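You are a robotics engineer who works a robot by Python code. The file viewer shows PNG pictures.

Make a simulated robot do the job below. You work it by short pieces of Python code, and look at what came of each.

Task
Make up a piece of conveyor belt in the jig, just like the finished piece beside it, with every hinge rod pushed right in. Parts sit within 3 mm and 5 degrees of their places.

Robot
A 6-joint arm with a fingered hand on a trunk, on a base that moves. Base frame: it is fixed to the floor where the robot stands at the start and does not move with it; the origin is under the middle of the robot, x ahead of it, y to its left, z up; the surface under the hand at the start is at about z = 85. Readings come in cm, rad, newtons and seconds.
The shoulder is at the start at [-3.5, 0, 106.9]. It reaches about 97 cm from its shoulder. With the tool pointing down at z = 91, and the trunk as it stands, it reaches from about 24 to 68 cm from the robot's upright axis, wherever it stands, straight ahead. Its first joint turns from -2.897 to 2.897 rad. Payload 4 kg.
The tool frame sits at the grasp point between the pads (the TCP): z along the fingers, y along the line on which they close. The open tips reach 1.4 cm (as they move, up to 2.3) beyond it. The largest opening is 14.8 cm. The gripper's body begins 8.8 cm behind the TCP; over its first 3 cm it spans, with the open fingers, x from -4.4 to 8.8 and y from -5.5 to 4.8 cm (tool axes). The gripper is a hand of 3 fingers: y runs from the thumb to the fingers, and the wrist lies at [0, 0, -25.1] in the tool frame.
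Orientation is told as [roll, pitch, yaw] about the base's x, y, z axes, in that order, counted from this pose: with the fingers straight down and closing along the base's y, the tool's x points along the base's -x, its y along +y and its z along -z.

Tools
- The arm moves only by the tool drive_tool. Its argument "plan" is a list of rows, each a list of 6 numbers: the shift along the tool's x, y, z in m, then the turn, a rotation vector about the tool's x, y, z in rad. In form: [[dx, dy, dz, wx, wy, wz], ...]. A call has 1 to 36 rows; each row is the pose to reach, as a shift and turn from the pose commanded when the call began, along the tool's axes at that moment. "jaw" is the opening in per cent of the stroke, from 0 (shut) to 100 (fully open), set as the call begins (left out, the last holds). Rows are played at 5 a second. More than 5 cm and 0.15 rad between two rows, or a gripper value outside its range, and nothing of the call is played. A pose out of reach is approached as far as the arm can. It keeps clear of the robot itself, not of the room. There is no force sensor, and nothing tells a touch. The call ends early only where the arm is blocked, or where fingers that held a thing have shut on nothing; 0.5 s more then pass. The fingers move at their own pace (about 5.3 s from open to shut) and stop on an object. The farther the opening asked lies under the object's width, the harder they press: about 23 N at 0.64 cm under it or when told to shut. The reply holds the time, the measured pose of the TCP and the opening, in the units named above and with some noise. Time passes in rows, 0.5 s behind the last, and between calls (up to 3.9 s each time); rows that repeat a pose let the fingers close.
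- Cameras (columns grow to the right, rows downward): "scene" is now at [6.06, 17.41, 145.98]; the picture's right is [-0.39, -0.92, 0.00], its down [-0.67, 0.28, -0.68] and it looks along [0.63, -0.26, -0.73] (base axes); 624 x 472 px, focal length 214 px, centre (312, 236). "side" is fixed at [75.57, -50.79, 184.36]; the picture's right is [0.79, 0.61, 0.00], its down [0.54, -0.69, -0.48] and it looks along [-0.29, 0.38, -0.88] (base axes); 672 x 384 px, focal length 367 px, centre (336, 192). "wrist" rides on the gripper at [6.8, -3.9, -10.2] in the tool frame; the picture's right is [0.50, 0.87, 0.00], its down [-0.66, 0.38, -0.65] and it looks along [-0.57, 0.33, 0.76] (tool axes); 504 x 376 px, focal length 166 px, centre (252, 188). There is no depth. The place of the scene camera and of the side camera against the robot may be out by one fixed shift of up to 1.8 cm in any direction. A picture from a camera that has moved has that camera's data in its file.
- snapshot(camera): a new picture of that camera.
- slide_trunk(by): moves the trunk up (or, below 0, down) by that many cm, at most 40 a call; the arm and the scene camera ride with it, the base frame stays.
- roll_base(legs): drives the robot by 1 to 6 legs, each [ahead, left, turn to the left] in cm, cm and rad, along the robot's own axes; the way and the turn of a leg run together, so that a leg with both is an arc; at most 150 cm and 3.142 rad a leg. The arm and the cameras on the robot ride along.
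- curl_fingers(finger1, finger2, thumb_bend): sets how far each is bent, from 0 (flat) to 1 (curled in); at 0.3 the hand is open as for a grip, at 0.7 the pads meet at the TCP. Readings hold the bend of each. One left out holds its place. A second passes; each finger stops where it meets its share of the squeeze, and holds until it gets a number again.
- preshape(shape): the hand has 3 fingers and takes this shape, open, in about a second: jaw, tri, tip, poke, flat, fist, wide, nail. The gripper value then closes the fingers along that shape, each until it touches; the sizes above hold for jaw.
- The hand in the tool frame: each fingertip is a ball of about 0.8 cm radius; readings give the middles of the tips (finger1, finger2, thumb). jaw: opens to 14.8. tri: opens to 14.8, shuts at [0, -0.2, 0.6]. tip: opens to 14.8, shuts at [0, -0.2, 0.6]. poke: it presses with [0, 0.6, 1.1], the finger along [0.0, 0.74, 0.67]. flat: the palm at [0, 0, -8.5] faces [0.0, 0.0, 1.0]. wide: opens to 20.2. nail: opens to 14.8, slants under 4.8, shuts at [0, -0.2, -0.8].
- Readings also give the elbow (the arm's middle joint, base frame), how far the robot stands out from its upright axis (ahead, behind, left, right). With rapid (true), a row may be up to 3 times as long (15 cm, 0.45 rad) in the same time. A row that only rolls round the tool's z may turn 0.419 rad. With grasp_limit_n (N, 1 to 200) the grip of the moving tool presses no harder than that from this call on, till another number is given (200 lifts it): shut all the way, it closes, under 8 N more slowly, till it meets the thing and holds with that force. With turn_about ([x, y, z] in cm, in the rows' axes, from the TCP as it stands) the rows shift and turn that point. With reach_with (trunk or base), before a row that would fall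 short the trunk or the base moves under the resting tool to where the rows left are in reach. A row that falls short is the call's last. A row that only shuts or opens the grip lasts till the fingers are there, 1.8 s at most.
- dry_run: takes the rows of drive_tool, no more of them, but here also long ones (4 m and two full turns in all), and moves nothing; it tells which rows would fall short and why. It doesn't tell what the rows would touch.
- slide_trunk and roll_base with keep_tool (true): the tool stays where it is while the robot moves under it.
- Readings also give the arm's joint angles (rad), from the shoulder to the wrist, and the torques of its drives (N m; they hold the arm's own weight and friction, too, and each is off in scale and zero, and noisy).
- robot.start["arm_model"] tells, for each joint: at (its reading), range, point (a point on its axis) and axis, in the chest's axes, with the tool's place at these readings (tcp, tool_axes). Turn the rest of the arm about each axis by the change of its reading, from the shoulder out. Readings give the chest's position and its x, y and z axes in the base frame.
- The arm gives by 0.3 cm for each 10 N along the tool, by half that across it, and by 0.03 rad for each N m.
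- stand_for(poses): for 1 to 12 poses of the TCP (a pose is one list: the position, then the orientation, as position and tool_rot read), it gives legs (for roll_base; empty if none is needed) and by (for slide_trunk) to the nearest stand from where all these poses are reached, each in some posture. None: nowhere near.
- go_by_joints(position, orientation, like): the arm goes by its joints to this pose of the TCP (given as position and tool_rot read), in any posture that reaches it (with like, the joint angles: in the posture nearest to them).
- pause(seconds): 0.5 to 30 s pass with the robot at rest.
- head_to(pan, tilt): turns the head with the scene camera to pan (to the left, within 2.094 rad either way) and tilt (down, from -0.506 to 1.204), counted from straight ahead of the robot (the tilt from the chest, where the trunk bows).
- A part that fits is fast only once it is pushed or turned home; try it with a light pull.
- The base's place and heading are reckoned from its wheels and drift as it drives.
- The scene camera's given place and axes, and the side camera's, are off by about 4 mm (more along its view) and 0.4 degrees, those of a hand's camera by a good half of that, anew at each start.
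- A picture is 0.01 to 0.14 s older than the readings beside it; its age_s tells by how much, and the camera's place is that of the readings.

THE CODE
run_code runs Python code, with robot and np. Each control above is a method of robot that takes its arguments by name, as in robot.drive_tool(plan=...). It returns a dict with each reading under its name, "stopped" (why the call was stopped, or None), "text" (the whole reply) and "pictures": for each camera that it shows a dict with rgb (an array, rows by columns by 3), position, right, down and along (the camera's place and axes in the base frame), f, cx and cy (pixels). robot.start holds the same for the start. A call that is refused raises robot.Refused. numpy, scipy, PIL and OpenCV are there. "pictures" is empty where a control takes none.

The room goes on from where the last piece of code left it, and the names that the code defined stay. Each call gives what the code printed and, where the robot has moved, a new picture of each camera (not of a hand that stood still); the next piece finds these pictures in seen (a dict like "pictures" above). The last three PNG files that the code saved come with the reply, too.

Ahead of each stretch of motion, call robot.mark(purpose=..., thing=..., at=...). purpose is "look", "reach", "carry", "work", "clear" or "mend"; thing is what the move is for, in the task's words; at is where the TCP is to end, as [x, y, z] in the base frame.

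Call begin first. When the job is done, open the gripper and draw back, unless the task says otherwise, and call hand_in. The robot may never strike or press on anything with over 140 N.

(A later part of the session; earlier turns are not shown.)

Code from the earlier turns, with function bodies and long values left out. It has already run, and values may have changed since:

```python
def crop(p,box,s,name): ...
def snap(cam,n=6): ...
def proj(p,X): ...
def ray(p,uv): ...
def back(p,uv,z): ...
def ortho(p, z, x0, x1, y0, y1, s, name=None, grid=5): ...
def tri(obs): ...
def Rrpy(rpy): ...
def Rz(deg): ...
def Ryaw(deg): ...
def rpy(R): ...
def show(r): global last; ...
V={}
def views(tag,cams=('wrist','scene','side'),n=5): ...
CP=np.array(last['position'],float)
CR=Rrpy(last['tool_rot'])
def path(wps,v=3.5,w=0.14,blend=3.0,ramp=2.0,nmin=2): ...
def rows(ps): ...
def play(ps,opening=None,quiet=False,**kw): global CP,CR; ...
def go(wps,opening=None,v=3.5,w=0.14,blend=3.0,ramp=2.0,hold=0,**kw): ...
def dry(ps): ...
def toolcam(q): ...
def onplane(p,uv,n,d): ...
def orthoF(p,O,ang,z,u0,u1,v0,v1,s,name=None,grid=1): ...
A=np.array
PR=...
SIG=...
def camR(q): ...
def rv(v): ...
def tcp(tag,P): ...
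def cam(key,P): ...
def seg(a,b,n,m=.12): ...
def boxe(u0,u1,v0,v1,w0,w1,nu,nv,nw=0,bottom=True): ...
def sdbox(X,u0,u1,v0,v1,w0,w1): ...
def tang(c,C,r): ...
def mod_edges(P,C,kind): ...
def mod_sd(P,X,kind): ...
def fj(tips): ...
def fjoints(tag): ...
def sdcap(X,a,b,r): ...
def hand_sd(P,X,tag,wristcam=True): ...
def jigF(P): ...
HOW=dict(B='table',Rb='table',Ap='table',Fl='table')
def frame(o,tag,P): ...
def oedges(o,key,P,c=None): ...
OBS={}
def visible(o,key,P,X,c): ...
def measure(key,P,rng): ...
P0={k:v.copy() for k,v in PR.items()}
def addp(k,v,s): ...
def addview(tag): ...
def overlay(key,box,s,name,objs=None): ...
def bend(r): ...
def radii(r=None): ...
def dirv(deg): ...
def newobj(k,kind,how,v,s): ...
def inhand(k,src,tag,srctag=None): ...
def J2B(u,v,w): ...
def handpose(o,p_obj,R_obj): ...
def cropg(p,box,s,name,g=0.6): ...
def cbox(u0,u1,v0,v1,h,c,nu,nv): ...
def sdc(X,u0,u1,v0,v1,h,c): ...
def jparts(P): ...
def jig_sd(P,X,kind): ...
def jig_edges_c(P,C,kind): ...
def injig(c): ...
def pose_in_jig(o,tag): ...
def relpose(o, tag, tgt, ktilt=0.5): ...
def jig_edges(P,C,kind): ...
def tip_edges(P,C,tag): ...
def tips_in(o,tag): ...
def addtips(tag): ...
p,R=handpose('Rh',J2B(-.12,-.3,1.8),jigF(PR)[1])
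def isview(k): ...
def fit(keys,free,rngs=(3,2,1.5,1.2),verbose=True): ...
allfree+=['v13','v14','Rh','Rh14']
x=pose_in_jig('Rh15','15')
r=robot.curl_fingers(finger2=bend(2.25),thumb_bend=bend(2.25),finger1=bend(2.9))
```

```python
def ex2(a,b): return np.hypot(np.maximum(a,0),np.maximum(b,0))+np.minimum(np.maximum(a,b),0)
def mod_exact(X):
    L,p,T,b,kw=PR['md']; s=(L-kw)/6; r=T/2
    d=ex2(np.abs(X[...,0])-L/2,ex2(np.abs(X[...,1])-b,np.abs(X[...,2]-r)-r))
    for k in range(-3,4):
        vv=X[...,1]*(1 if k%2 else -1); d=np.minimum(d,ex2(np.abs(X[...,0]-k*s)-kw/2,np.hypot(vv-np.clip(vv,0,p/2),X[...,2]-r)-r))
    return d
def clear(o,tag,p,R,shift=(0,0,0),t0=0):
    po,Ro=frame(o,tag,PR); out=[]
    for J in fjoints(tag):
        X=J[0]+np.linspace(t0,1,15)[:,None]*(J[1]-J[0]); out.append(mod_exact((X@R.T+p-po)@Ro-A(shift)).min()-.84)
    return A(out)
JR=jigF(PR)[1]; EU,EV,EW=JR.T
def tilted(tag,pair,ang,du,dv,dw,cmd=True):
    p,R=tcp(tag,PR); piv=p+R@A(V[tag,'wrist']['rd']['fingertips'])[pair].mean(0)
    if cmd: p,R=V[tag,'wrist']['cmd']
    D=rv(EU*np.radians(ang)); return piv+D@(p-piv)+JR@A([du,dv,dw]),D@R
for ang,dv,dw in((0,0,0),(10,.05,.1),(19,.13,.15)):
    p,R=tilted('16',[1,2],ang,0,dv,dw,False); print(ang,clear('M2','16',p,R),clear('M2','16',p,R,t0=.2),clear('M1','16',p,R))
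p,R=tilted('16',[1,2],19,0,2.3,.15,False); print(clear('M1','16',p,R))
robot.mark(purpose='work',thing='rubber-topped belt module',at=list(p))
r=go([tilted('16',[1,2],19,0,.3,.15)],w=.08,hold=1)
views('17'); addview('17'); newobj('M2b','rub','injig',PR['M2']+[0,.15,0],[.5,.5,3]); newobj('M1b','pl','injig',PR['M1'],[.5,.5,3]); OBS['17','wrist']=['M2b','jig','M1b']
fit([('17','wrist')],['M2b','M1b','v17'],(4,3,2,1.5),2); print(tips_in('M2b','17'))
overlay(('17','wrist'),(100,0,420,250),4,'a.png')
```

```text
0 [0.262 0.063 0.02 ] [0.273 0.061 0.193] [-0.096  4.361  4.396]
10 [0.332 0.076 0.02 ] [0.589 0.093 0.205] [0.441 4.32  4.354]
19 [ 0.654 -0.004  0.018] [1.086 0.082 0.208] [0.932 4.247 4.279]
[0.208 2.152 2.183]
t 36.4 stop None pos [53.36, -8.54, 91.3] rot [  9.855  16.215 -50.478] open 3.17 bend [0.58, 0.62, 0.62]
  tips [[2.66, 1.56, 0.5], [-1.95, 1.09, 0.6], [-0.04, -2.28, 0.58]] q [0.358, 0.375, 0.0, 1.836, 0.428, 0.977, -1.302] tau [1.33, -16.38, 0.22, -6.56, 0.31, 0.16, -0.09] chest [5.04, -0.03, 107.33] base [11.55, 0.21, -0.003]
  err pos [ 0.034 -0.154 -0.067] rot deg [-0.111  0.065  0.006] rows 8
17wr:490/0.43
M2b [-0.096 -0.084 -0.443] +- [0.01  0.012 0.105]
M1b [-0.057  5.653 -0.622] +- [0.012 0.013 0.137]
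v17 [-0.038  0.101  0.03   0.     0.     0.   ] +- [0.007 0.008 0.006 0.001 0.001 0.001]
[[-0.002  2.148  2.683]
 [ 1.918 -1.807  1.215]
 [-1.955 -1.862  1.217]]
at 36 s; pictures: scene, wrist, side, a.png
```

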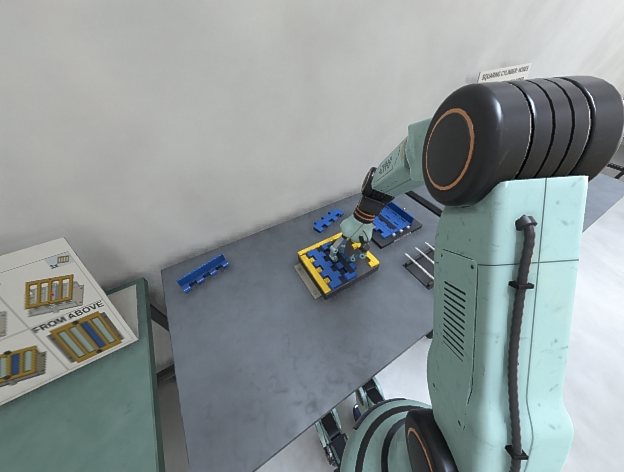

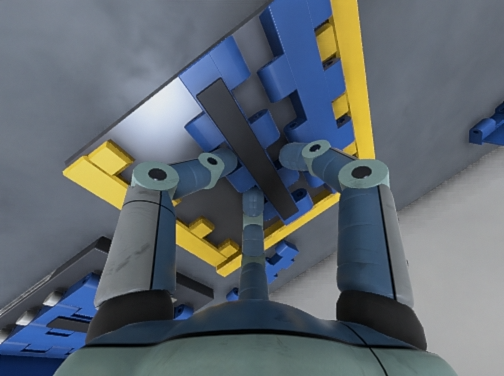

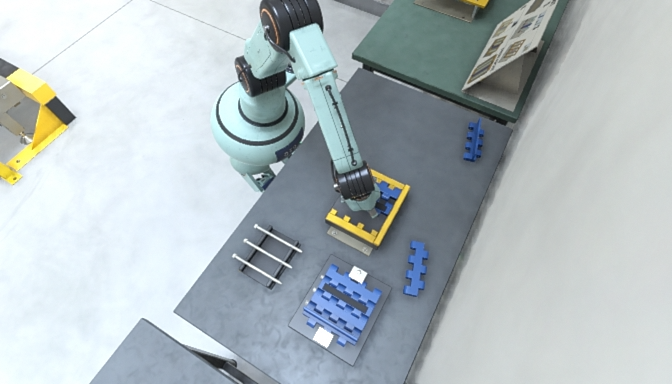

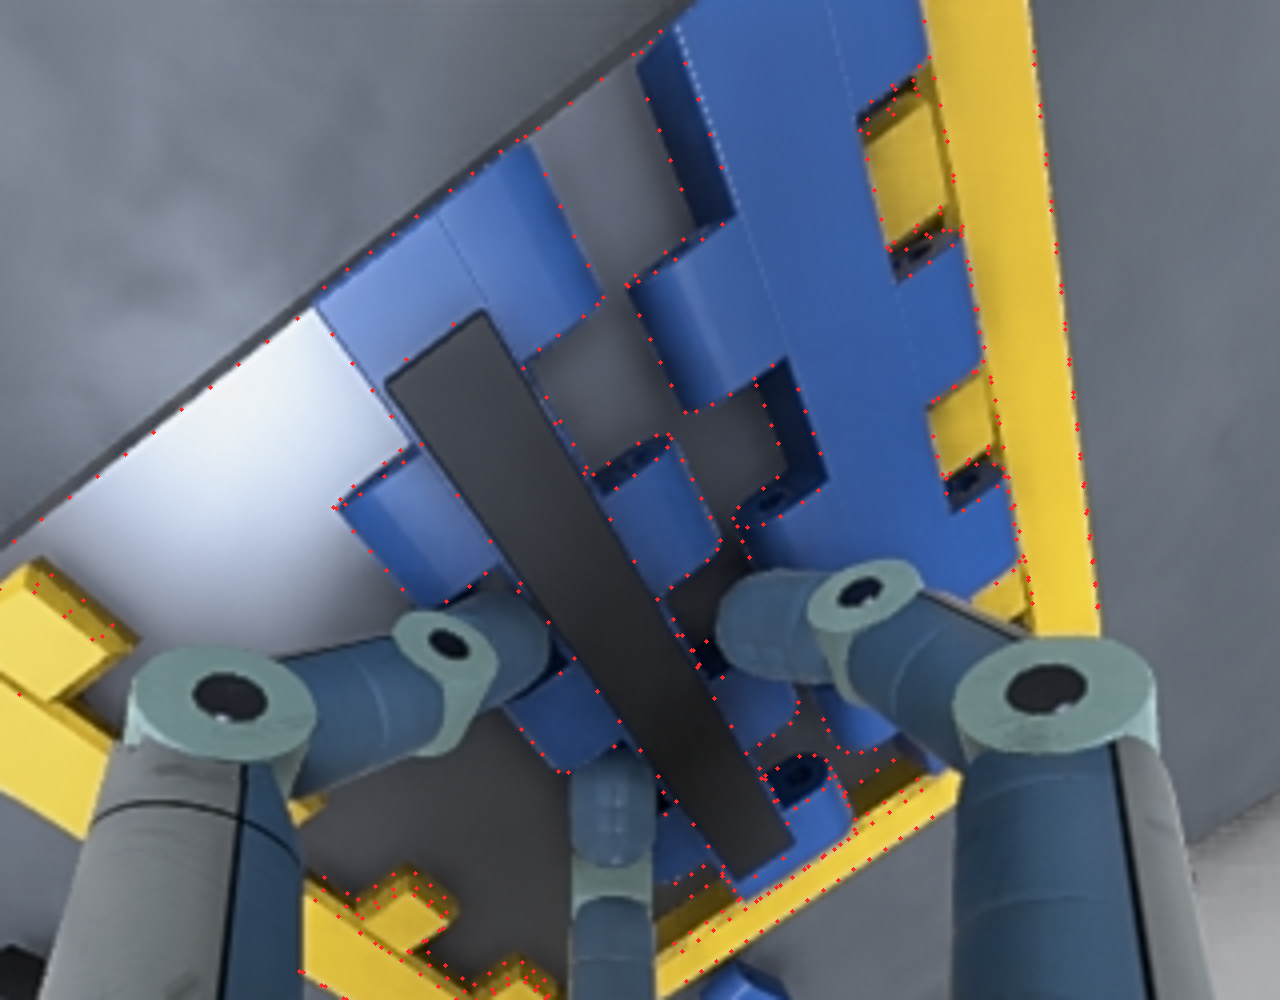

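```python
r=go([(CP+2.08*EV,Rz(.3)@CR)],v=.5,hold=1)
views('18'); addview('18'); newobj('M2c','rub','injig',PR['M2b']+[0,2.05,0],[.5,.5,3]); newobj('M1c','pl','injig',PR['M1b'],[.5,.5,3]); OBS['18','wrist']=['M2c','jig','M1c']
fit([('18','wrist')],['M2c','M1c','v18'],(4,3,2,1.5),2); print(tips_in('M2c','18'))
overlay(('18','wrist'),(100,0,420,250),4,'a.png')
```

```text
t 38.0 stop None pos [53.08, -6.41, 91.33] rot [  9.74   16.157 -49.905] open 3.17 bend [0.58, 0.62, 0.62]
  tips [[2.66, 1.56, 0.5], [-1.95, 1.09, 0.6], [-0.04, -2.28, 0.58]] q [0.316, 0.356, 0.0, 1.869, 0.431, 0.951, -1.276] tau [1.41, -16.16, 0.31, -6.72, 0.22, 0.36, -0.15] chest [5.02, -0.03, 107.33] base [11.55, 0.21, -0.003]
  err pos [ 0.054 -0.082 -0.037] rot deg [-0.226  0.111  0.311] rows 8
18wr:460/0.45
M2c [-0.179  2.032 -0.046] +- [0.01  0.013 0.126]
M1c [-0.047  5.736 -0.159] +- [0.012 0.016 0.167]
v18 [-0.048  0.062 -0.038  0.     0.    -0.001] +- [0.007 0.009 0.007 0.001 0.001 0.001]
[[ 0.096  2.18   2.613]
 [ 2.025 -1.774  1.154]
 [-1.848 -1.838  1.156]]
at 38 s; pictures: scene, wrist, side, a.png
```

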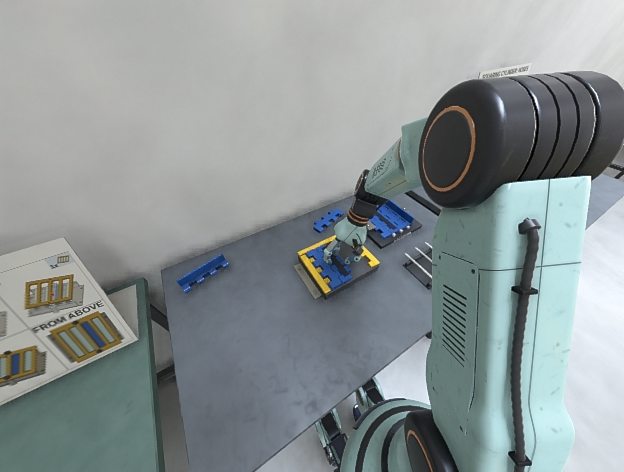

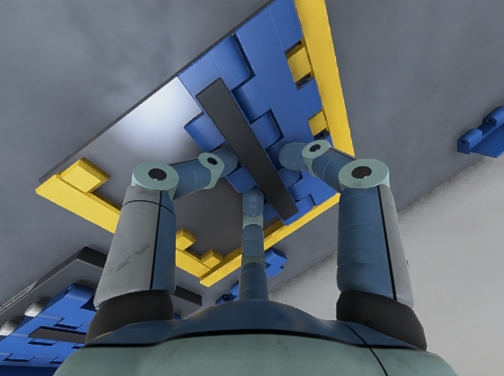

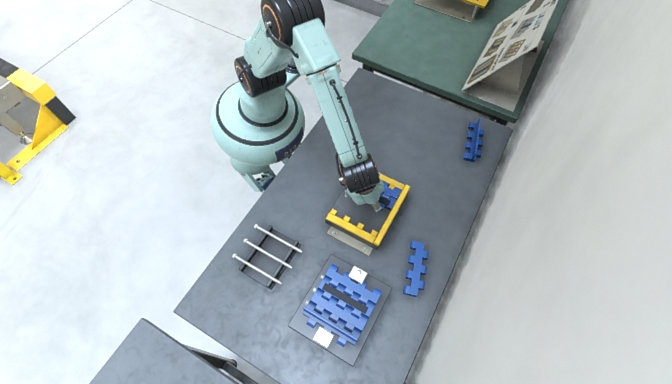

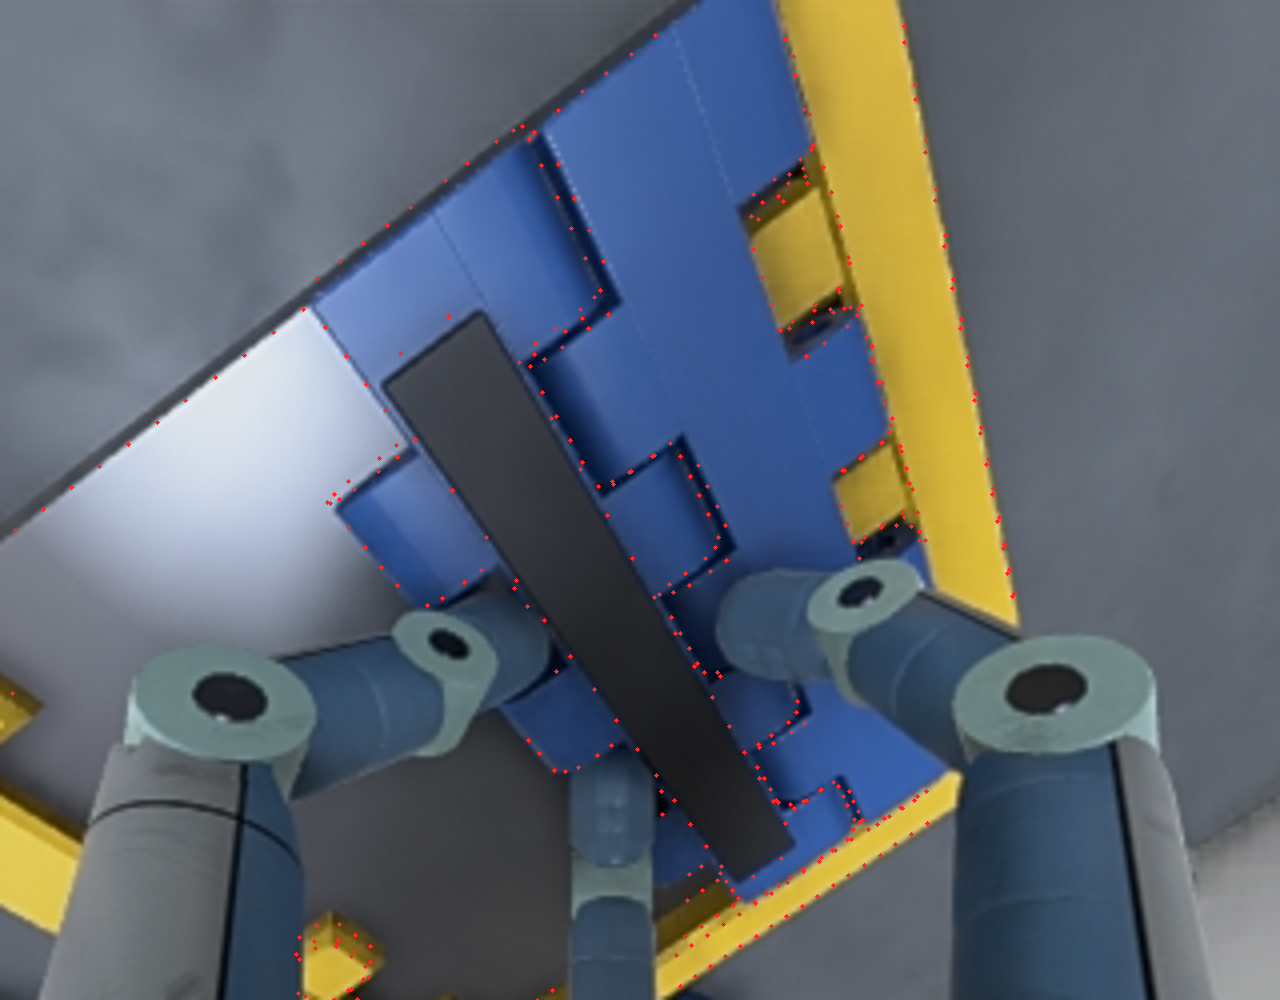

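```python
PR['M2c']=A([-.06,2.03,-.1]); fit([('18','wrist')],['M2c','M1c','v18'],(1.5,1.2,1),2)
b=PR['Ap']; gp=A([b[0],b[1],0])-0.97*dirv(b[2]); Rg=Ryaw(b[2]-150)
robot.mark(purpose='reach',thing='second plain belt module',at=[gp[0],gp[1],86.85])
r=go([(CP-1.8*EV+[0,0,5],None),(gp+[-.5,0,95.5],Rg),(gp+[0,0,88.8],Rg)],v=2.6,blend=2.5,hold=1)
r=robot.curl_fingers(finger2=bend(2.35),thumb_bend=bend(2.35),finger1=bend(3.05)); show(r); print(radii())
views('19'); addview('19'); addtips('19'); OBS['19','wrist']=['Ap','Fl','jig','tips','M1c','M2c']
fit([('19','wrist')],['v19','t19'],(3,2,1.5),2); print(tips_in('Ap','19'))
overlay(('19','wrist'),(0,0,504,300),2.6,'a.png')
```

```text
18wr:428/0.35
M2c [-0.065  2.03  -0.14 ] +- [0.011 0.014 0.133]
M1c [-0.044  5.744 -0.052] +- [0.012 0.018 0.181]
v18 [-0.047  0.06  -0.031  0.     0.    -0.001] +- [0.008 0.009 0.008 0.001 0.001 0.001]
t 42.7 stop None pos [76.37, -13.69, 88.61] rot [ 0.229 -0.344 54.316] open 3.17 bend [0.58, 0.62, 0.62]
  tips [[2.66, 1.56, 0.5], [-1.95, 1.09, 0.6], [-0.04, -2.28, 0.58]] q [0.206, 0.956, 0.0, 0.728, 0.04, 1.292, -2.733] tau [1.28, -24.5, 0.57, -8.33, 0.03, -0.18, -0.07] chest [5.02, -0.02, 107.33] base [11.55, 0.21, -0.003]
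  err pos [ 0.041 -0.085 -0.19 ] rot deg [ 0.413 -0.014 -0.204] rows 22
t 43.6 stop None pos [76.37, -13.7, 88.62] rot [ 0.229 -0.344 54.316] open 3.44 bend [0.57, 0.61, 0.61]
  tips [[2.88, 1.65, 0.59], [-2.19, 1.22, 0.59], [0.03, -2.47, 0.61]] q [0.206, 0.956, 0.0, 0.728, 0.04, 1.292, -2.733] tau [1.12, -24.26, 0.24, -8.54, 0.06, -0.05, -0.06] chest [5.02, -0.02, 107.33] base [11.55, 0.21, -0.003]
[[3.32, 0.59], [2.51, 0.59], [2.47, 0.61]]
19wr:303/0.51
v19 [ 0.017 -0.015  0.03   0.     0.001 -0.   ] +- [0.007 0.008 0.01  0.001 0.001 0.001]
t19 [-0.038 -0.048  0.004  0.024  0.045 -0.004  0.014 -0.037  0.01 ] +- [0.031 0.027 0.053 0.038 0.041 0.049 0.033 0.022 0.053]
[[-0.073  2.314  3.06 ]
 [ 2.124 -2.199  3.09 ]
 [-2.247 -2.157  3.028]]
at 44 s; pictures: scene, wrist, side, a.png
```

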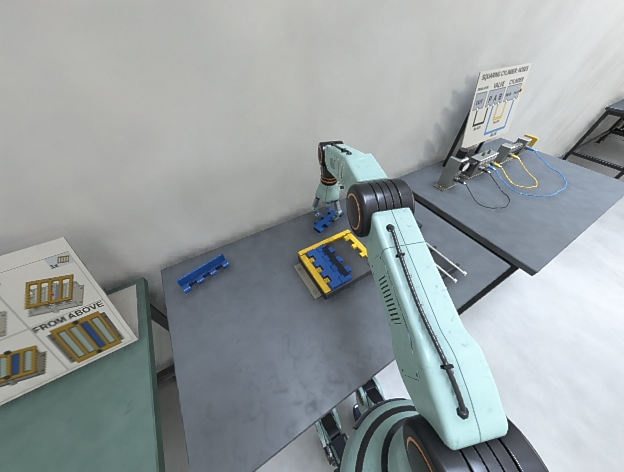

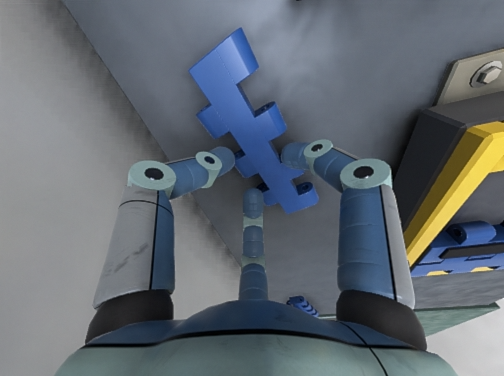

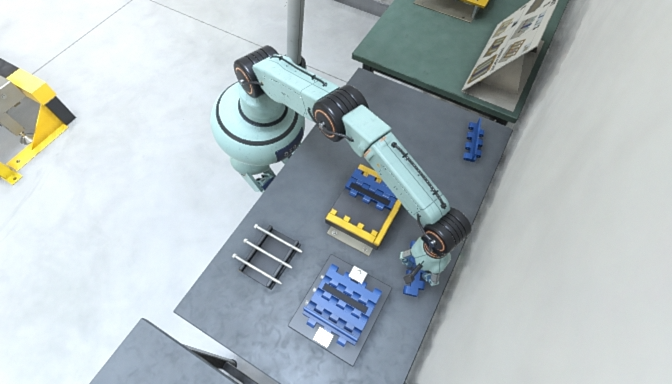

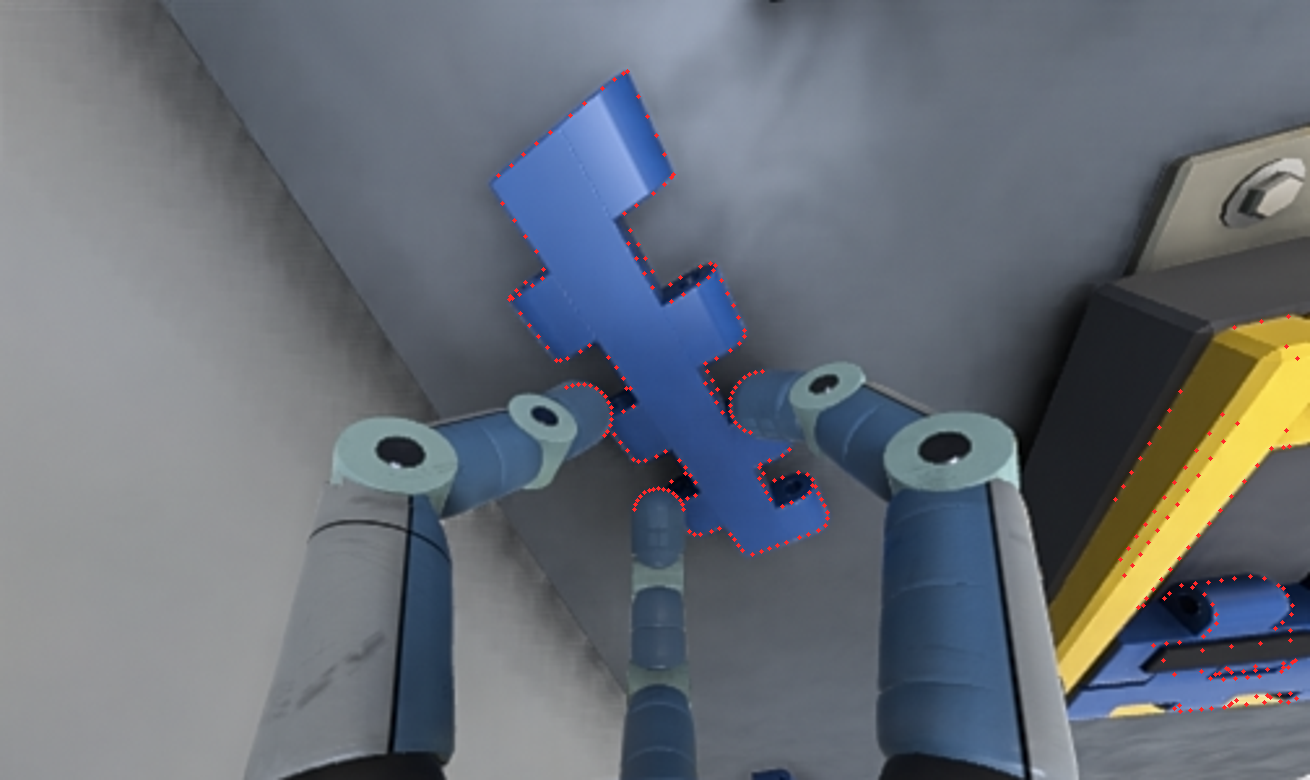

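```python
b=PR['Ap']; d=-0.08*dirv(b[2]-90)
r=go([(CP+d+[0,0,-.6],None),(CP+d+[0,0,-1.83],None)],v=1,blend=.3)
r=play([(CP,CR)]*2,opening=0,grasp_limit_n=12); print(radii())
views('20',('wrist',)); addview('20'); inhand('Ah','Ap','20')
assert 2.2<r['opening']<3.2
robot.mark(purpose='carry',thing='second plain belt module',at=list(J2B(0,-4.7,1.8)))
r=go([(CP+[0,0,2.0],None)],v=1)
views('21',('wrist',)); addview('21'); OBS['21','wrist']=['Ah','jig']
fit([('21','wrist')],['Ah','v21'],(4,3,2,1.5)); print(tips_in('Ah','21'))
dif=np.abs(V['21','wrist']['f64']-V['20','wrist']['f64'])[30:130,180:280].mean(); print(dif); assert dif<9
p,R=handpose('Ah',J2B(-.1,-3.85,1.8),JR)
r=go([(CP+[-3,.5,6.5],Ryaw(48)),(p+[0,0,2.5],R),(p,R)],v=3,w=.13,hold=1)
views('22'); addview('22'); inhand('Ah22','Ah','22'); OBS['22','wrist']=['Ah22','jig','M1c','M2c']
fit([('22','wrist')],['Ah22','v22'],(3,2,1.5),0);fit([('22','wrist')],['Ah22','v22','M1c','M2c'],(1.5,1.2,1),2); print(pose_in_jig('Ah22','22'))
overlay(('22','wrist'),(0,0,504,300),2.6,'a.png')
```

```text
t 44.7 stop None pos [76.35, -13.56, 86.87] rot [ 0.344 -0.344 54.316] open 3.44 bend [0.57, 0.61, 0.61]
  tips [[2.88, 1.65, 0.59], [-2.19, 1.22, 0.59], [0.03, -2.47, 0.61]] q [0.204, 0.977, 0.0, 0.738, 0.042, 1.262, -2.733] tau [1.35, -24.86, 0.21, -8.12, 0.03, -0.18, -0.08] chest [5.02, -0.02, 107.33] base [11.55, 0.21, -0.003]
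  err pos [-0.012  0.118 -0.1  ] rot deg [ 0.48   0.08  -0.203] rows 4
t 45.6 stop None pos [76.38, -13.69, 87.04] rot [ 0.229 -0.229 54.259] open 2.41 bend [0.59, 0.63, 0.64]
  tips [[2.39, 1.36, 0.68], [-1.75, 1.06, 0.66], [0.06, -1.85, 0.66]] q [0.204, 0.976, 0.0, 0.737, 0.042, 1.264, -2.733] tau [1.07, -24.1, 0.28, -8.19, 0.03, -0.17, -0.02] chest [5.01, -0.02, 107.33] base [11.55, 0.21, -0.003]
  err pos [ 0.018 -0.012  0.07 ] rot deg [ 0.32   0.053 -0.261] rows 2
[[2.75, 0.68], [2.05, 0.66], [1.85, 0.66]]
t 46.7 stop None pos [76.4, -13.62, 88.87] rot [ 0.229 -0.229 54.259] open 2.48 bend [0.61, 0.64, 0.64]
  tips [[2.08, 1.23, 0.48], [-1.55, 1.07, 0.52], [0.02, -1.65, 0.62]] q [0.206, 0.958, 0.0, 0.721, 0.04, 1.299, -2.733] tau [1.57, -24.27, 0.13, -8.71, 0.0, 0.01, -0.06] chest [5.03, -0.03, 107.33] base [11.55, 0.21, -0.003]
  err pos [ 0.038  0.058 -0.1  ] rot deg [ 0.32   0.053 -0.261] rows 4
21wr:215/0.48
Ah [ 0.118  0.91  -1.788  1.912 -0.728  0.272] +- [0.008 0.012 0.018 0.494 0.174 0.097]
[[-0.056  1.548  1.255]
 [ 1.591 -1.69   1.314]
 [-1.55  -1.665  1.237]]
6.03544
t 51.1 stop None pos [53.6, -12.05, 92.64] rot [ -1.432  -1.604 -51.91 ] open 2.48 bend [0.62, 0.64, 0.65]
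  tips [[2.08, 1.23, 0.48], [-1.65, 0.89, 0.62], [0.01, -1.79, 0.57]] q [0.251, 0.279, 0.0, 1.899, 0.009, 0.792, -0.915] tau [0.6, -15.96, 0.1, -6.95, -0.04, -0.11, -0.02] chest [5.01, -0.02, 107.33] base [11.55, 0.21, -0.003]
  err pos [-0.098  0.023 -0.129] rot deg [-0.119 -0.     0.304] rows 20
22wr:453/0.37
Ah22 [ 0.087  0.817 -1.788  0.278 -0.309 -0.946] +- [0.01  0.013 0.021 0.619 0.175 0.1  ]
v22 [-0.028  0.079 -0.043  0.     0.    -0.   ] +- [0.009 0.009 0.009 0.001 0.001 0.001]
M1c [-0.053  5.732  0.059] +- [0.014 0.01  0.131]
M2c [-0.081  1.996 -0.167] +- [0.015 0.013 0.144]
[-0.196 -3.759  1.702  0.189 -0.294 -0.712]
at 51 s; pictures: scene, wrist, side, a.png
```

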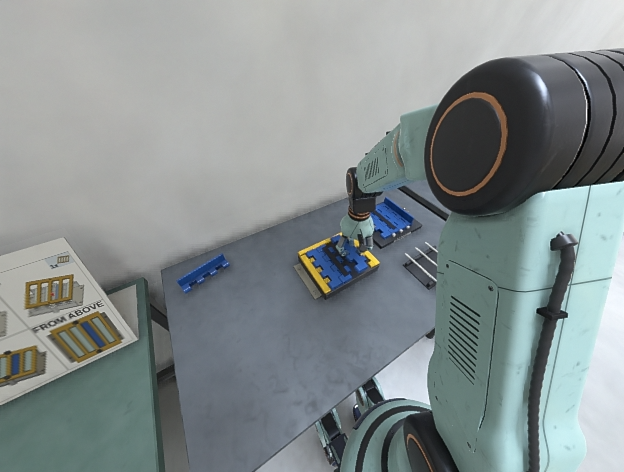

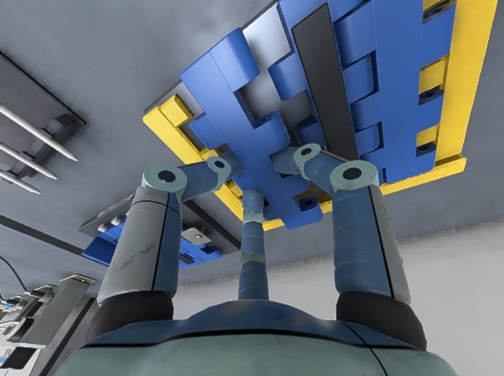

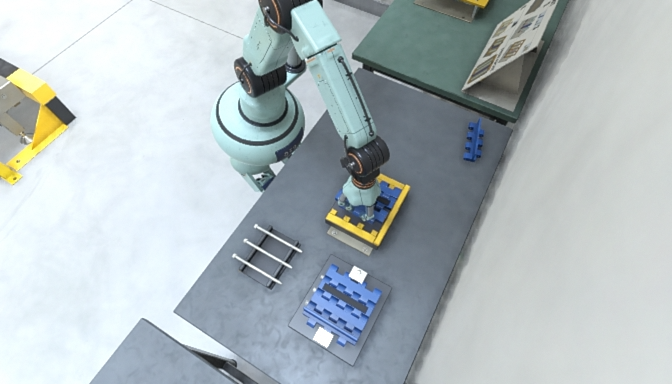

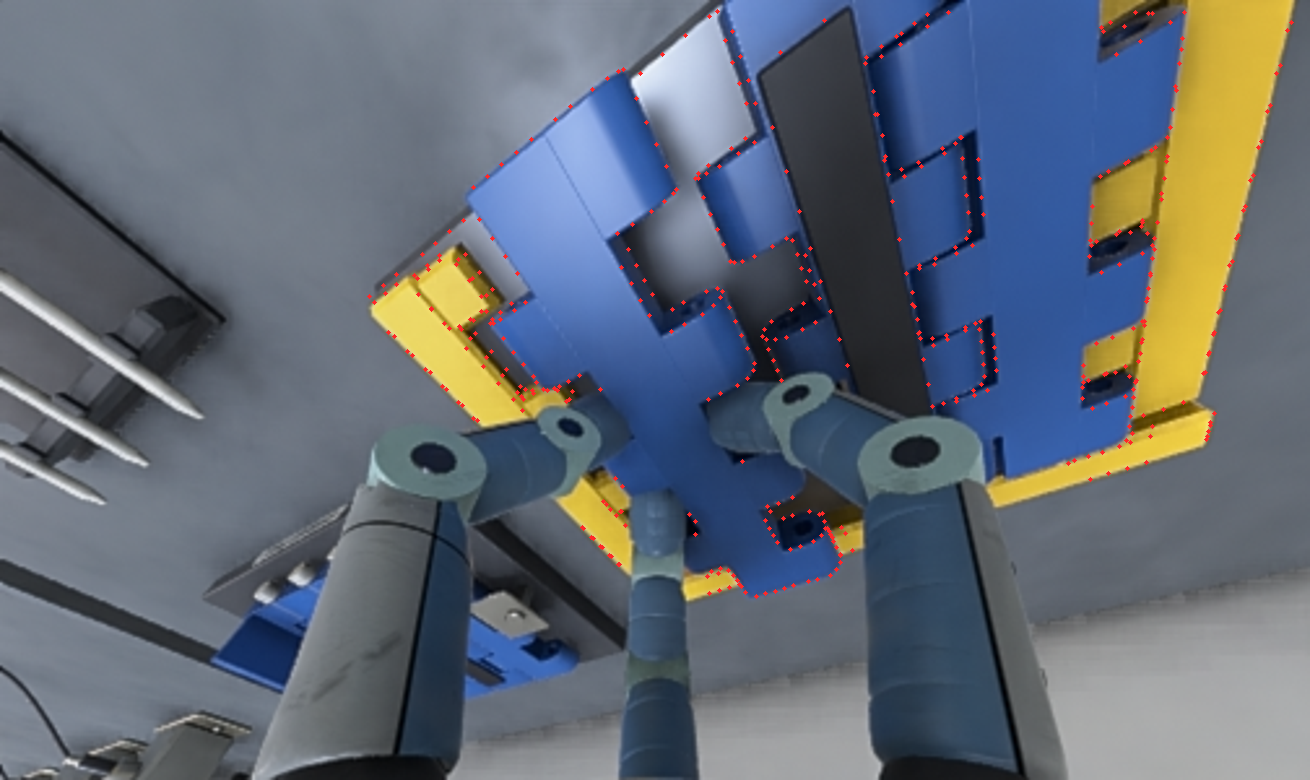

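```python
r=go([relpose('Ah22','22',(-.1,-3.98,1.3)),relpose('Ah22','22',(-.1,-3.98,0.02))],v=.8,blend=.3,hold=1)
views('23',('wrist',)); addview('23'); inhand('Ah23','Ah22','23'); OBS['23','wrist']=['Ah23','jig','M1c','M2c']
fit([('23','wrist')],['Ah23','v23'],(3,2,1.5),0); x=pose_in_jig('Ah23','23'); print(x)
assert abs(x[0]+.09)<.13 and x[2]<.15
r=robot.curl_fingers(finger2=bend(2.25),thumb_bend=bend(2.25),finger1=bend(2.9)); show(r); print(radii())
views('24',('wrist',)); addview('24'); newobj('M3','pl','injig',[x[0],x[1],x[5]],[.5,.5,3]); OBS['24','wrist']=['M3','jig','M1c','M2c']
fit([('24','wrist')],['M3','v24'],(3,2,1.5),2); ti=tips_in('M3','24'); print(ti)
dw=1.27-ti[1:,2].mean()
p,R=tilted('24',[1,2],20,0,.13,dw,False); print(clear('M3','24',p,R)); p,R=tilted('24',[1,2],20,0,2.3,dw,False); cl=clear('M2c','24',p,R); print(cl)
assert cl[0]>.1
robot.mark(purpose='work',thing='second plain belt module',at=list(p))
r=go([tilted('24',[1,2],20,0,.35,dw)],w=.08,hold=1)
views('25'); addview('25'); newobj('M3b','pl','injig',PR['M3']+[0,.15,0],[.5,.5,3]); OBS['25','wrist']=['M3b','jig','M1c','M2c']
fit([('25','wrist')],['M3b','v25'],(3,2,1.5),0);fit([('25','wrist')],['M3b','v25','M1c','M2c'],(1.5,1.2,1),2); print(tips_in('M3b','25'))
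overlay(('25','wrist'),(100,0,420,250),4,'a.png')
```

```text
t 52.5 stop None pos [53.8, -12.13, 91.01] rot [ -1.375  -1.604 -51.509] open 2.48 bend [0.62, 0.64, 0.65]
  tips [[2.08, 1.23, 0.48], [-1.65, 0.89, 0.62], [0.01, -1.79, 0.57]] q [0.253, 0.311, 0.0, 1.904, 0.009, 0.754, -0.927] tau [1.01, -15.75, -0.01, -7.16, 0.07, -0.1, -0.04] chest [5.02, -0.02, 107.33] base [11.55, 0.21, -0.003]
  err pos [-0.041  0.143 -0.079] rot deg [ 0.032 -0.178 -0.005] rows 6
[-0.02  -3.944  0.007  0.564 -0.397 -0.05 ]
t 53.6 stop None pos [53.8, -12.14, 91.05] rot [ -1.375  -1.604 -51.509] open 3.18 bend [0.58, 0.62, 0.61]
  tips [[2.58, 1.49, 0.58], [-1.97, 1.19, 0.56], [0.01, -2.27, 0.59]] q [0.253, 0.311, 0.0, 1.902, 0.009, 0.754, -0.927] tau [1.12, -15.44, 0.34, -6.75, 0.05, -0.09, -0.05] chest [5.02, -0.02, 107.33] base [11.55, 0.21, -0.003]
[[2.98, 0.58], [2.3, 0.56], [2.27, 0.59]]
24wr:474/0.48
M3 [-0.147 -4.022 -0.413] +- [0.009 0.01  0.093]
v24 [ 0.035  0.056 -0.024  0.001  0.    -0.   ] +- [0.006 0.005 0.006 0.001 0.001 0.   ]
[[ 0.015  2.208  1.174]
 [ 2.072 -1.859  1.328]
 [-1.914 -1.915  1.327]]
[ 0.67  -0.143 -0.089]
[0.185 2.284 2.308]
t 55.2 stop None pos [53.76, -12.28, 91.24] rot [  8.594  15.756 -50.248] open 3.15 bend [0.58, 0.62, 0.61]
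  tips [[2.58, 1.49, 0.58], [-1.97, 1.19, 0.56], [0.01, -2.27, 0.59]] q [0.417, 0.417, 0.0, 1.759, 0.384, 1.026, -1.326] tau [1.5, -16.98, 0.25, -7.12, 0.31, 0.29, -0.1] chest [5.03, -0.04, 107.33] base [11.55, 0.21, -0.003]
  err pos [-0.069 -0.088 -0.094] rot deg [-0.059  0.164  0.009] rows 8
25wr:450/0.39
M3b [-0.161 -3.947  0.213] +- [0.011 0.014 0.111]
v25 [ 0.015 -0.011  0.033  0.     0.     0.   ] +- [0.008 0.01  0.009 0.001 0.001 0.001]
M1c [-0.076  5.681 -0.025] +- [0.015 0.014 0.159]
M2c [-0.07   1.998  0.067] +- [0.014 0.018 0.177]
[[-0.031  2.045  2.492]
 [ 1.985 -1.845  1.23 ]
 [-2.001 -1.866  1.243]]
at 55 s; pictures: scene, wrist, side, a.png
```

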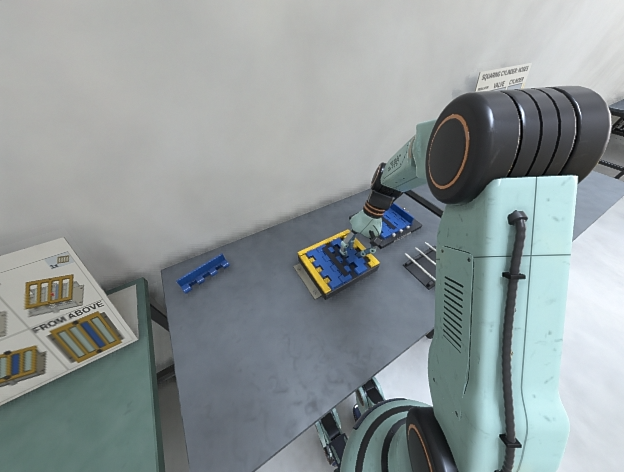

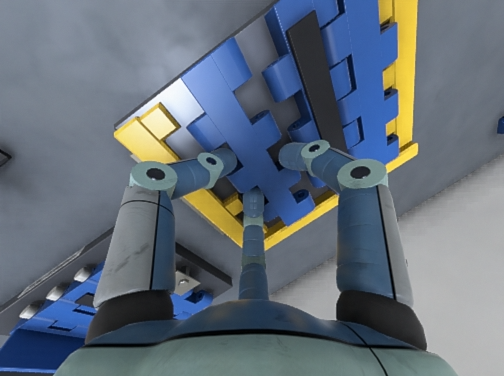

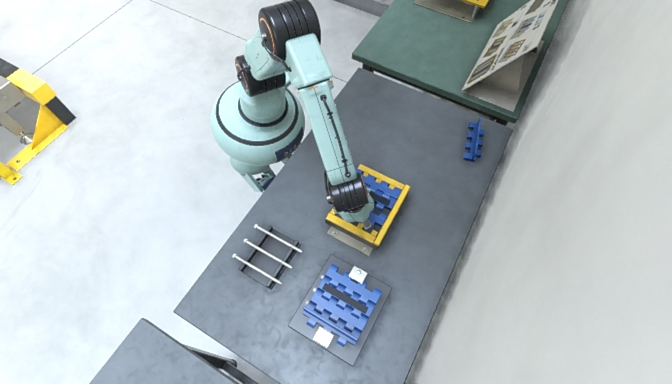

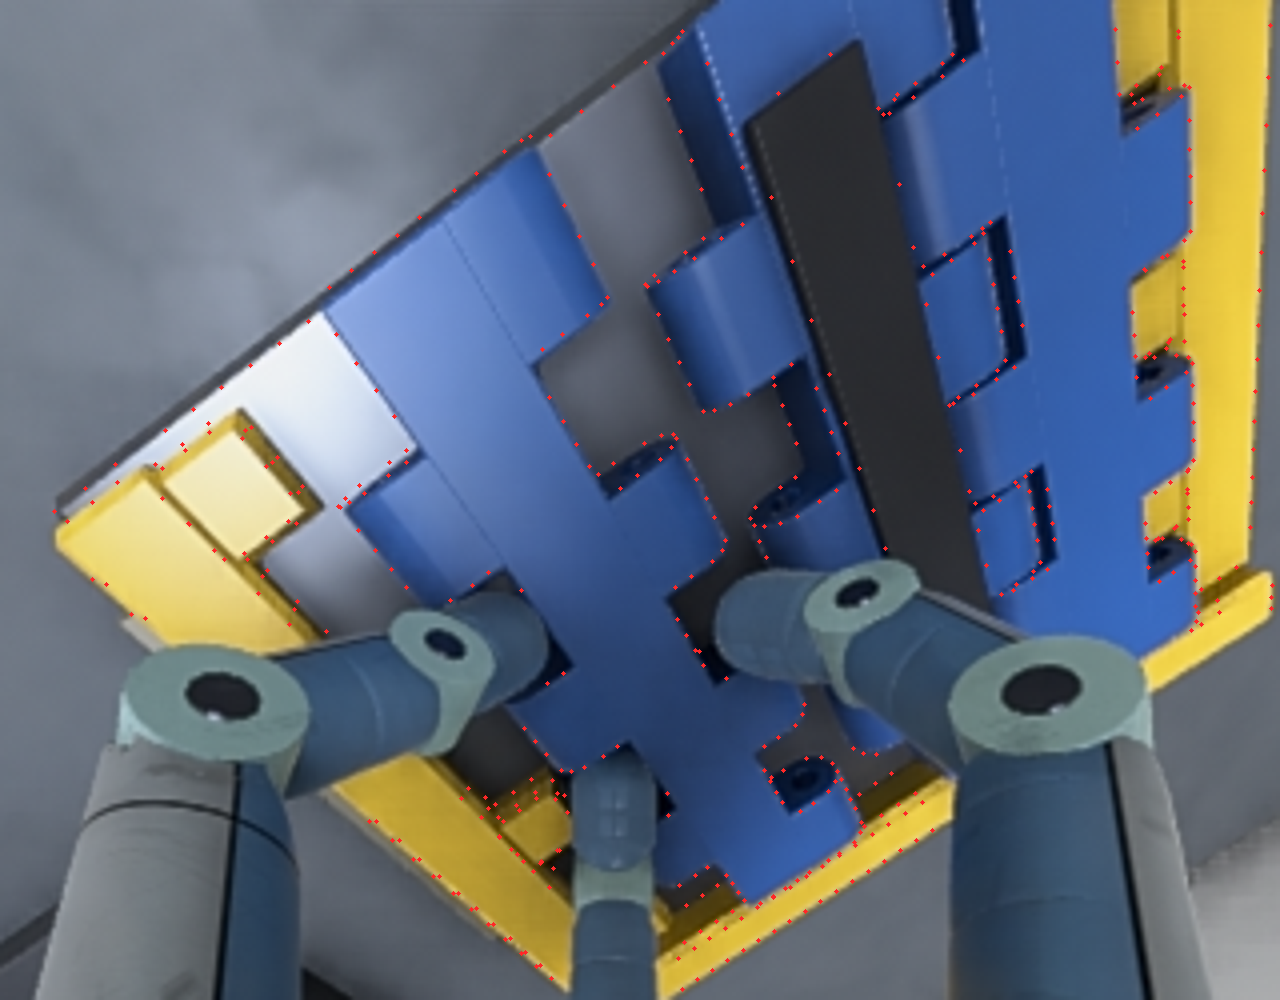

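```python
r=go([(CP+.35*EV+.07*EU+.04*EW,None),(CP+2.11*EV+.07*EU+.06*EW,None)],v=.5,blend=.1,hold=1)
views('26'); addview('26'); newobj('M3c','pl','injig',PR['M3b']+[.08,2.12,0],[.5,.5,3]); OBS['26','wrist']=['M3c','M2c','jig','M1c']
fit([('26','wrist')],['M3c','v26'],(2,1.5),0);fit([('26','wrist')],['M3c','v26','M1c','M2c'],(1.5,1.2,1),2); print(tips_in('M3c','26'))
overlay(('26','wrist'),(100,0,420,250),4,'a.png')
```

```text
t 56.9 stop None pos [53.6, -10.3, 91.3] rot [  8.537  15.699 -50.191] open 3.15 bend [0.58, 0.62, 0.61]
  tips [[2.58, 1.49, 0.58], [-1.97, 1.19, 0.56], [0.01, -2.27, 0.59]] q [0.377, 0.393, 0.0, 1.796, 0.389, 1.0, -1.297] tau [1.29, -16.61, 0.05, -6.43, 0.28, 0.2, -0.03] chest [5.02, -0.03, 107.33] base [11.55, 0.21, -0.003]
  err pos [ 0.005 -0.206 -0.094] rot deg [-0.139  0.17   0.082] rows 8
26wr:486/0.34
M3c [-0.029 -1.848  0.241] +- [0.011 0.015 0.14 ]
v26 [ 0.053  0.075  0.056  0.    -0.    -0.   ] +- [0.009 0.009 0.008 0.001 0.001 0.001]
M1c [-0.068  5.71   0.014] +- [0.016 0.013 0.154]
M2c [-0.065  2.012 -0.045] +- [0.013 0.017 0.167]
[[-0.053  2.116  2.584]
 [ 1.961 -1.776  1.326]
 [-2.025 -1.795  1.338]]
at 57 s; pictures: scene, wrist, side, a.png
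```

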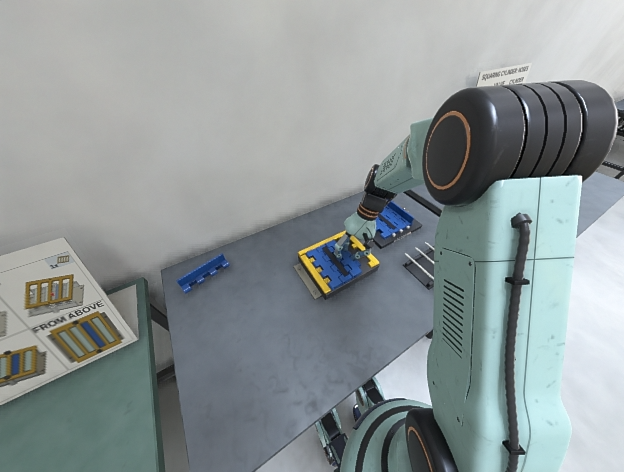

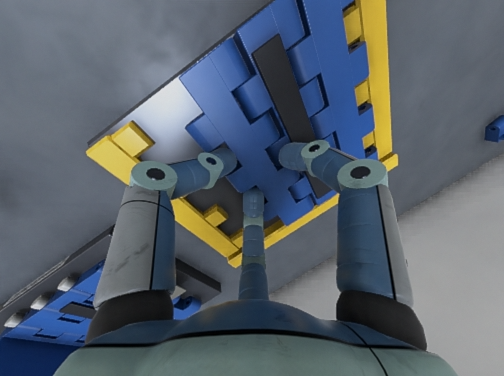

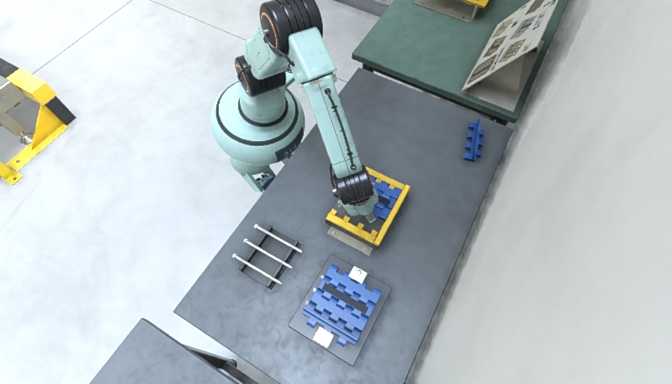

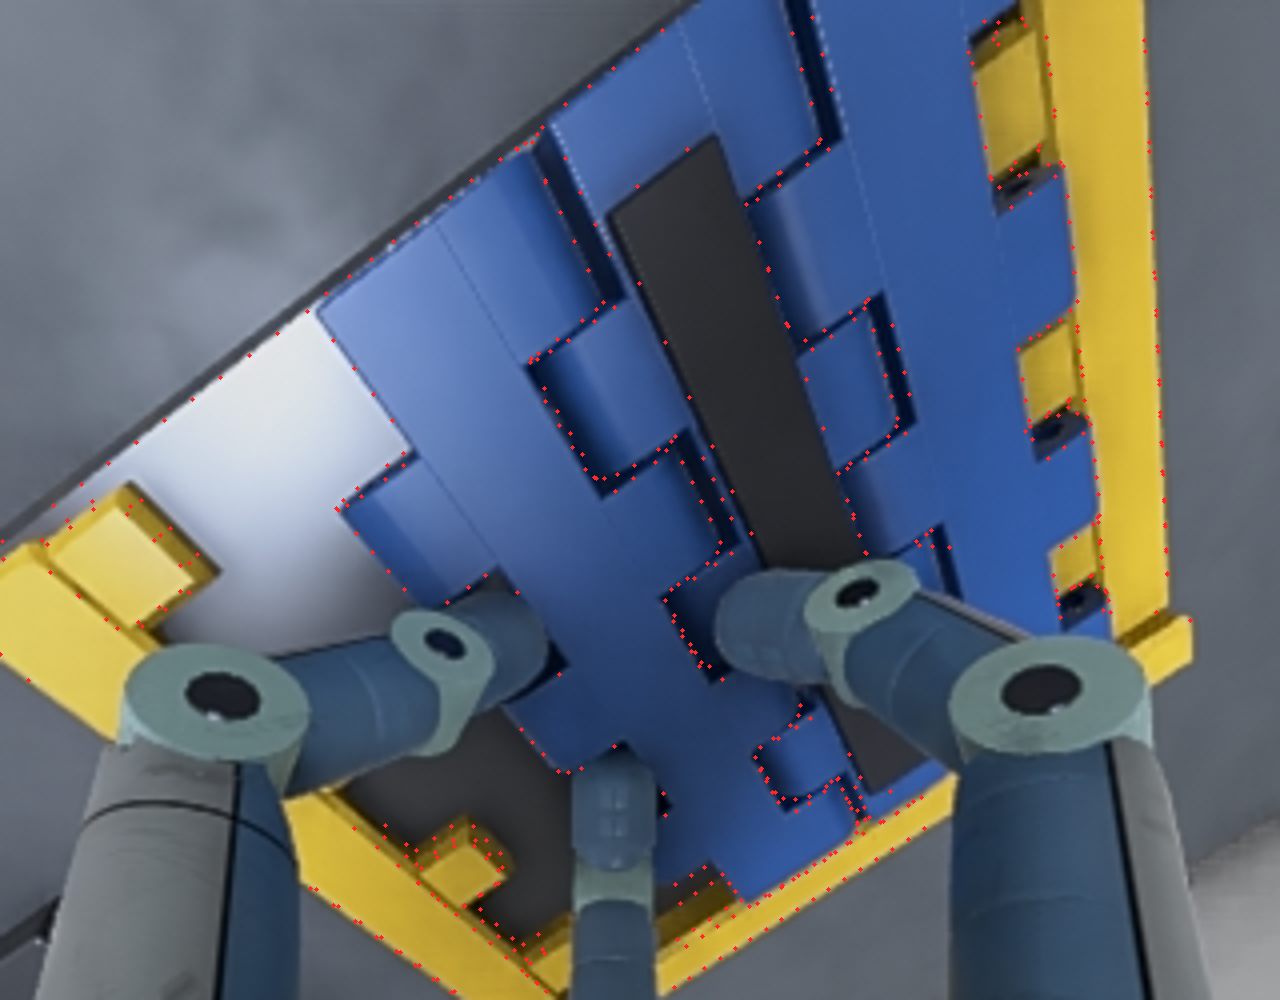

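```python
b=PR['Fl']; gp=A([b[0],b[1],0])-0.42*dirv(b[2]); Rg=Ryaw(b[2]-150)
robot.mark(purpose='reach',thing='belt module with the flight',at=[gp[0],gp[1],88.8])
r=go([(CP-.8*EV+[0,0,2.5],None)],v=1.5,ramp=1.5)
r=go([(CP+[0,0,3],None),(gp+[-.5,-.5,96],Rg),(gp+[0,0,91.6],Rg)],v=3.2,blend=2.5,hold=1,opening=3.4)
views('27'); addview('27'); addtips('27'); OBS['27','wrist']=['Fl','tips']
fit([('27','wrist')],['v27','t27'],(3,2,1.5),2); print(tips_in('Fl','27'))
overlay(('27','wrist'),(140,20,380,250),4.5,'a.png');crop(V['22','wrist'],(60,180,250,290),6,'b.png')
```

```text
t 58.0 stop None pos [53.73, -10.85, 93.84] rot [  8.537  15.699 -50.191] open 3.15 bend [0.58, 0.62, 0.61]
  tips [[2.58, 1.49, 0.58], [-1.97, 1.19, 0.56], [0.01, -2.27, 0.59]] q [0.393, 0.363, 0.0, 1.765, 0.374, 1.065, -1.285] tau [1.84, -16.31, 0.26, -6.76, 0.2, 0.3, -0.07] chest [5.02, -0.02, 107.33] base [11.55, 0.21, -0.003]
  err pos [ 0.02   0.036 -0.054] rot deg [-0.139  0.17   0.082] rows 4
t 62.1 stop None pos [67.87, 34.4, 91.59] rot [ 0.401 -0.057 51.509] open 3.54 bend [0.61, 0.61, 0.6]
  tips [[2.13, 1.22, 0.63], [-2.06, 1.29, 0.61], [-0.02, -2.52, 0.6]] q [-0.539, 0.918, 0.0, 0.761, -0.086, 1.318, -1.915] tau [-1.46, -24.08, 0.09, -8.2, 0.03, -0.11, -0.06] chest [5.02, -0.02, 107.33] base [11.55, 0.21, -0.003]
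  err pos [-0.079 -0.083 -0.01 ] rot deg [0.295 0.278 0.093] rows 20
27wr:193/0.59
v27 [-0.    -0.044 -0.059 -0.    -0.     0.   ] +- [0.011 0.01  0.023 0.001 0.001 0.001]
t27 [ 0.069  0.044  0.013 -0.022 -0.029 -0.004  0.052 -0.038  0.029] +- [0.031 0.045 0.054 0.046 0.037 0.054 0.034 0.024 0.053]
[[-0.068  2.303  5.942]
 [ 2.075 -1.403  5.982]
 [-2.289 -1.488  5.933]]
at 62 s; pictures: scene, wrist, side, a.png, b.png
```

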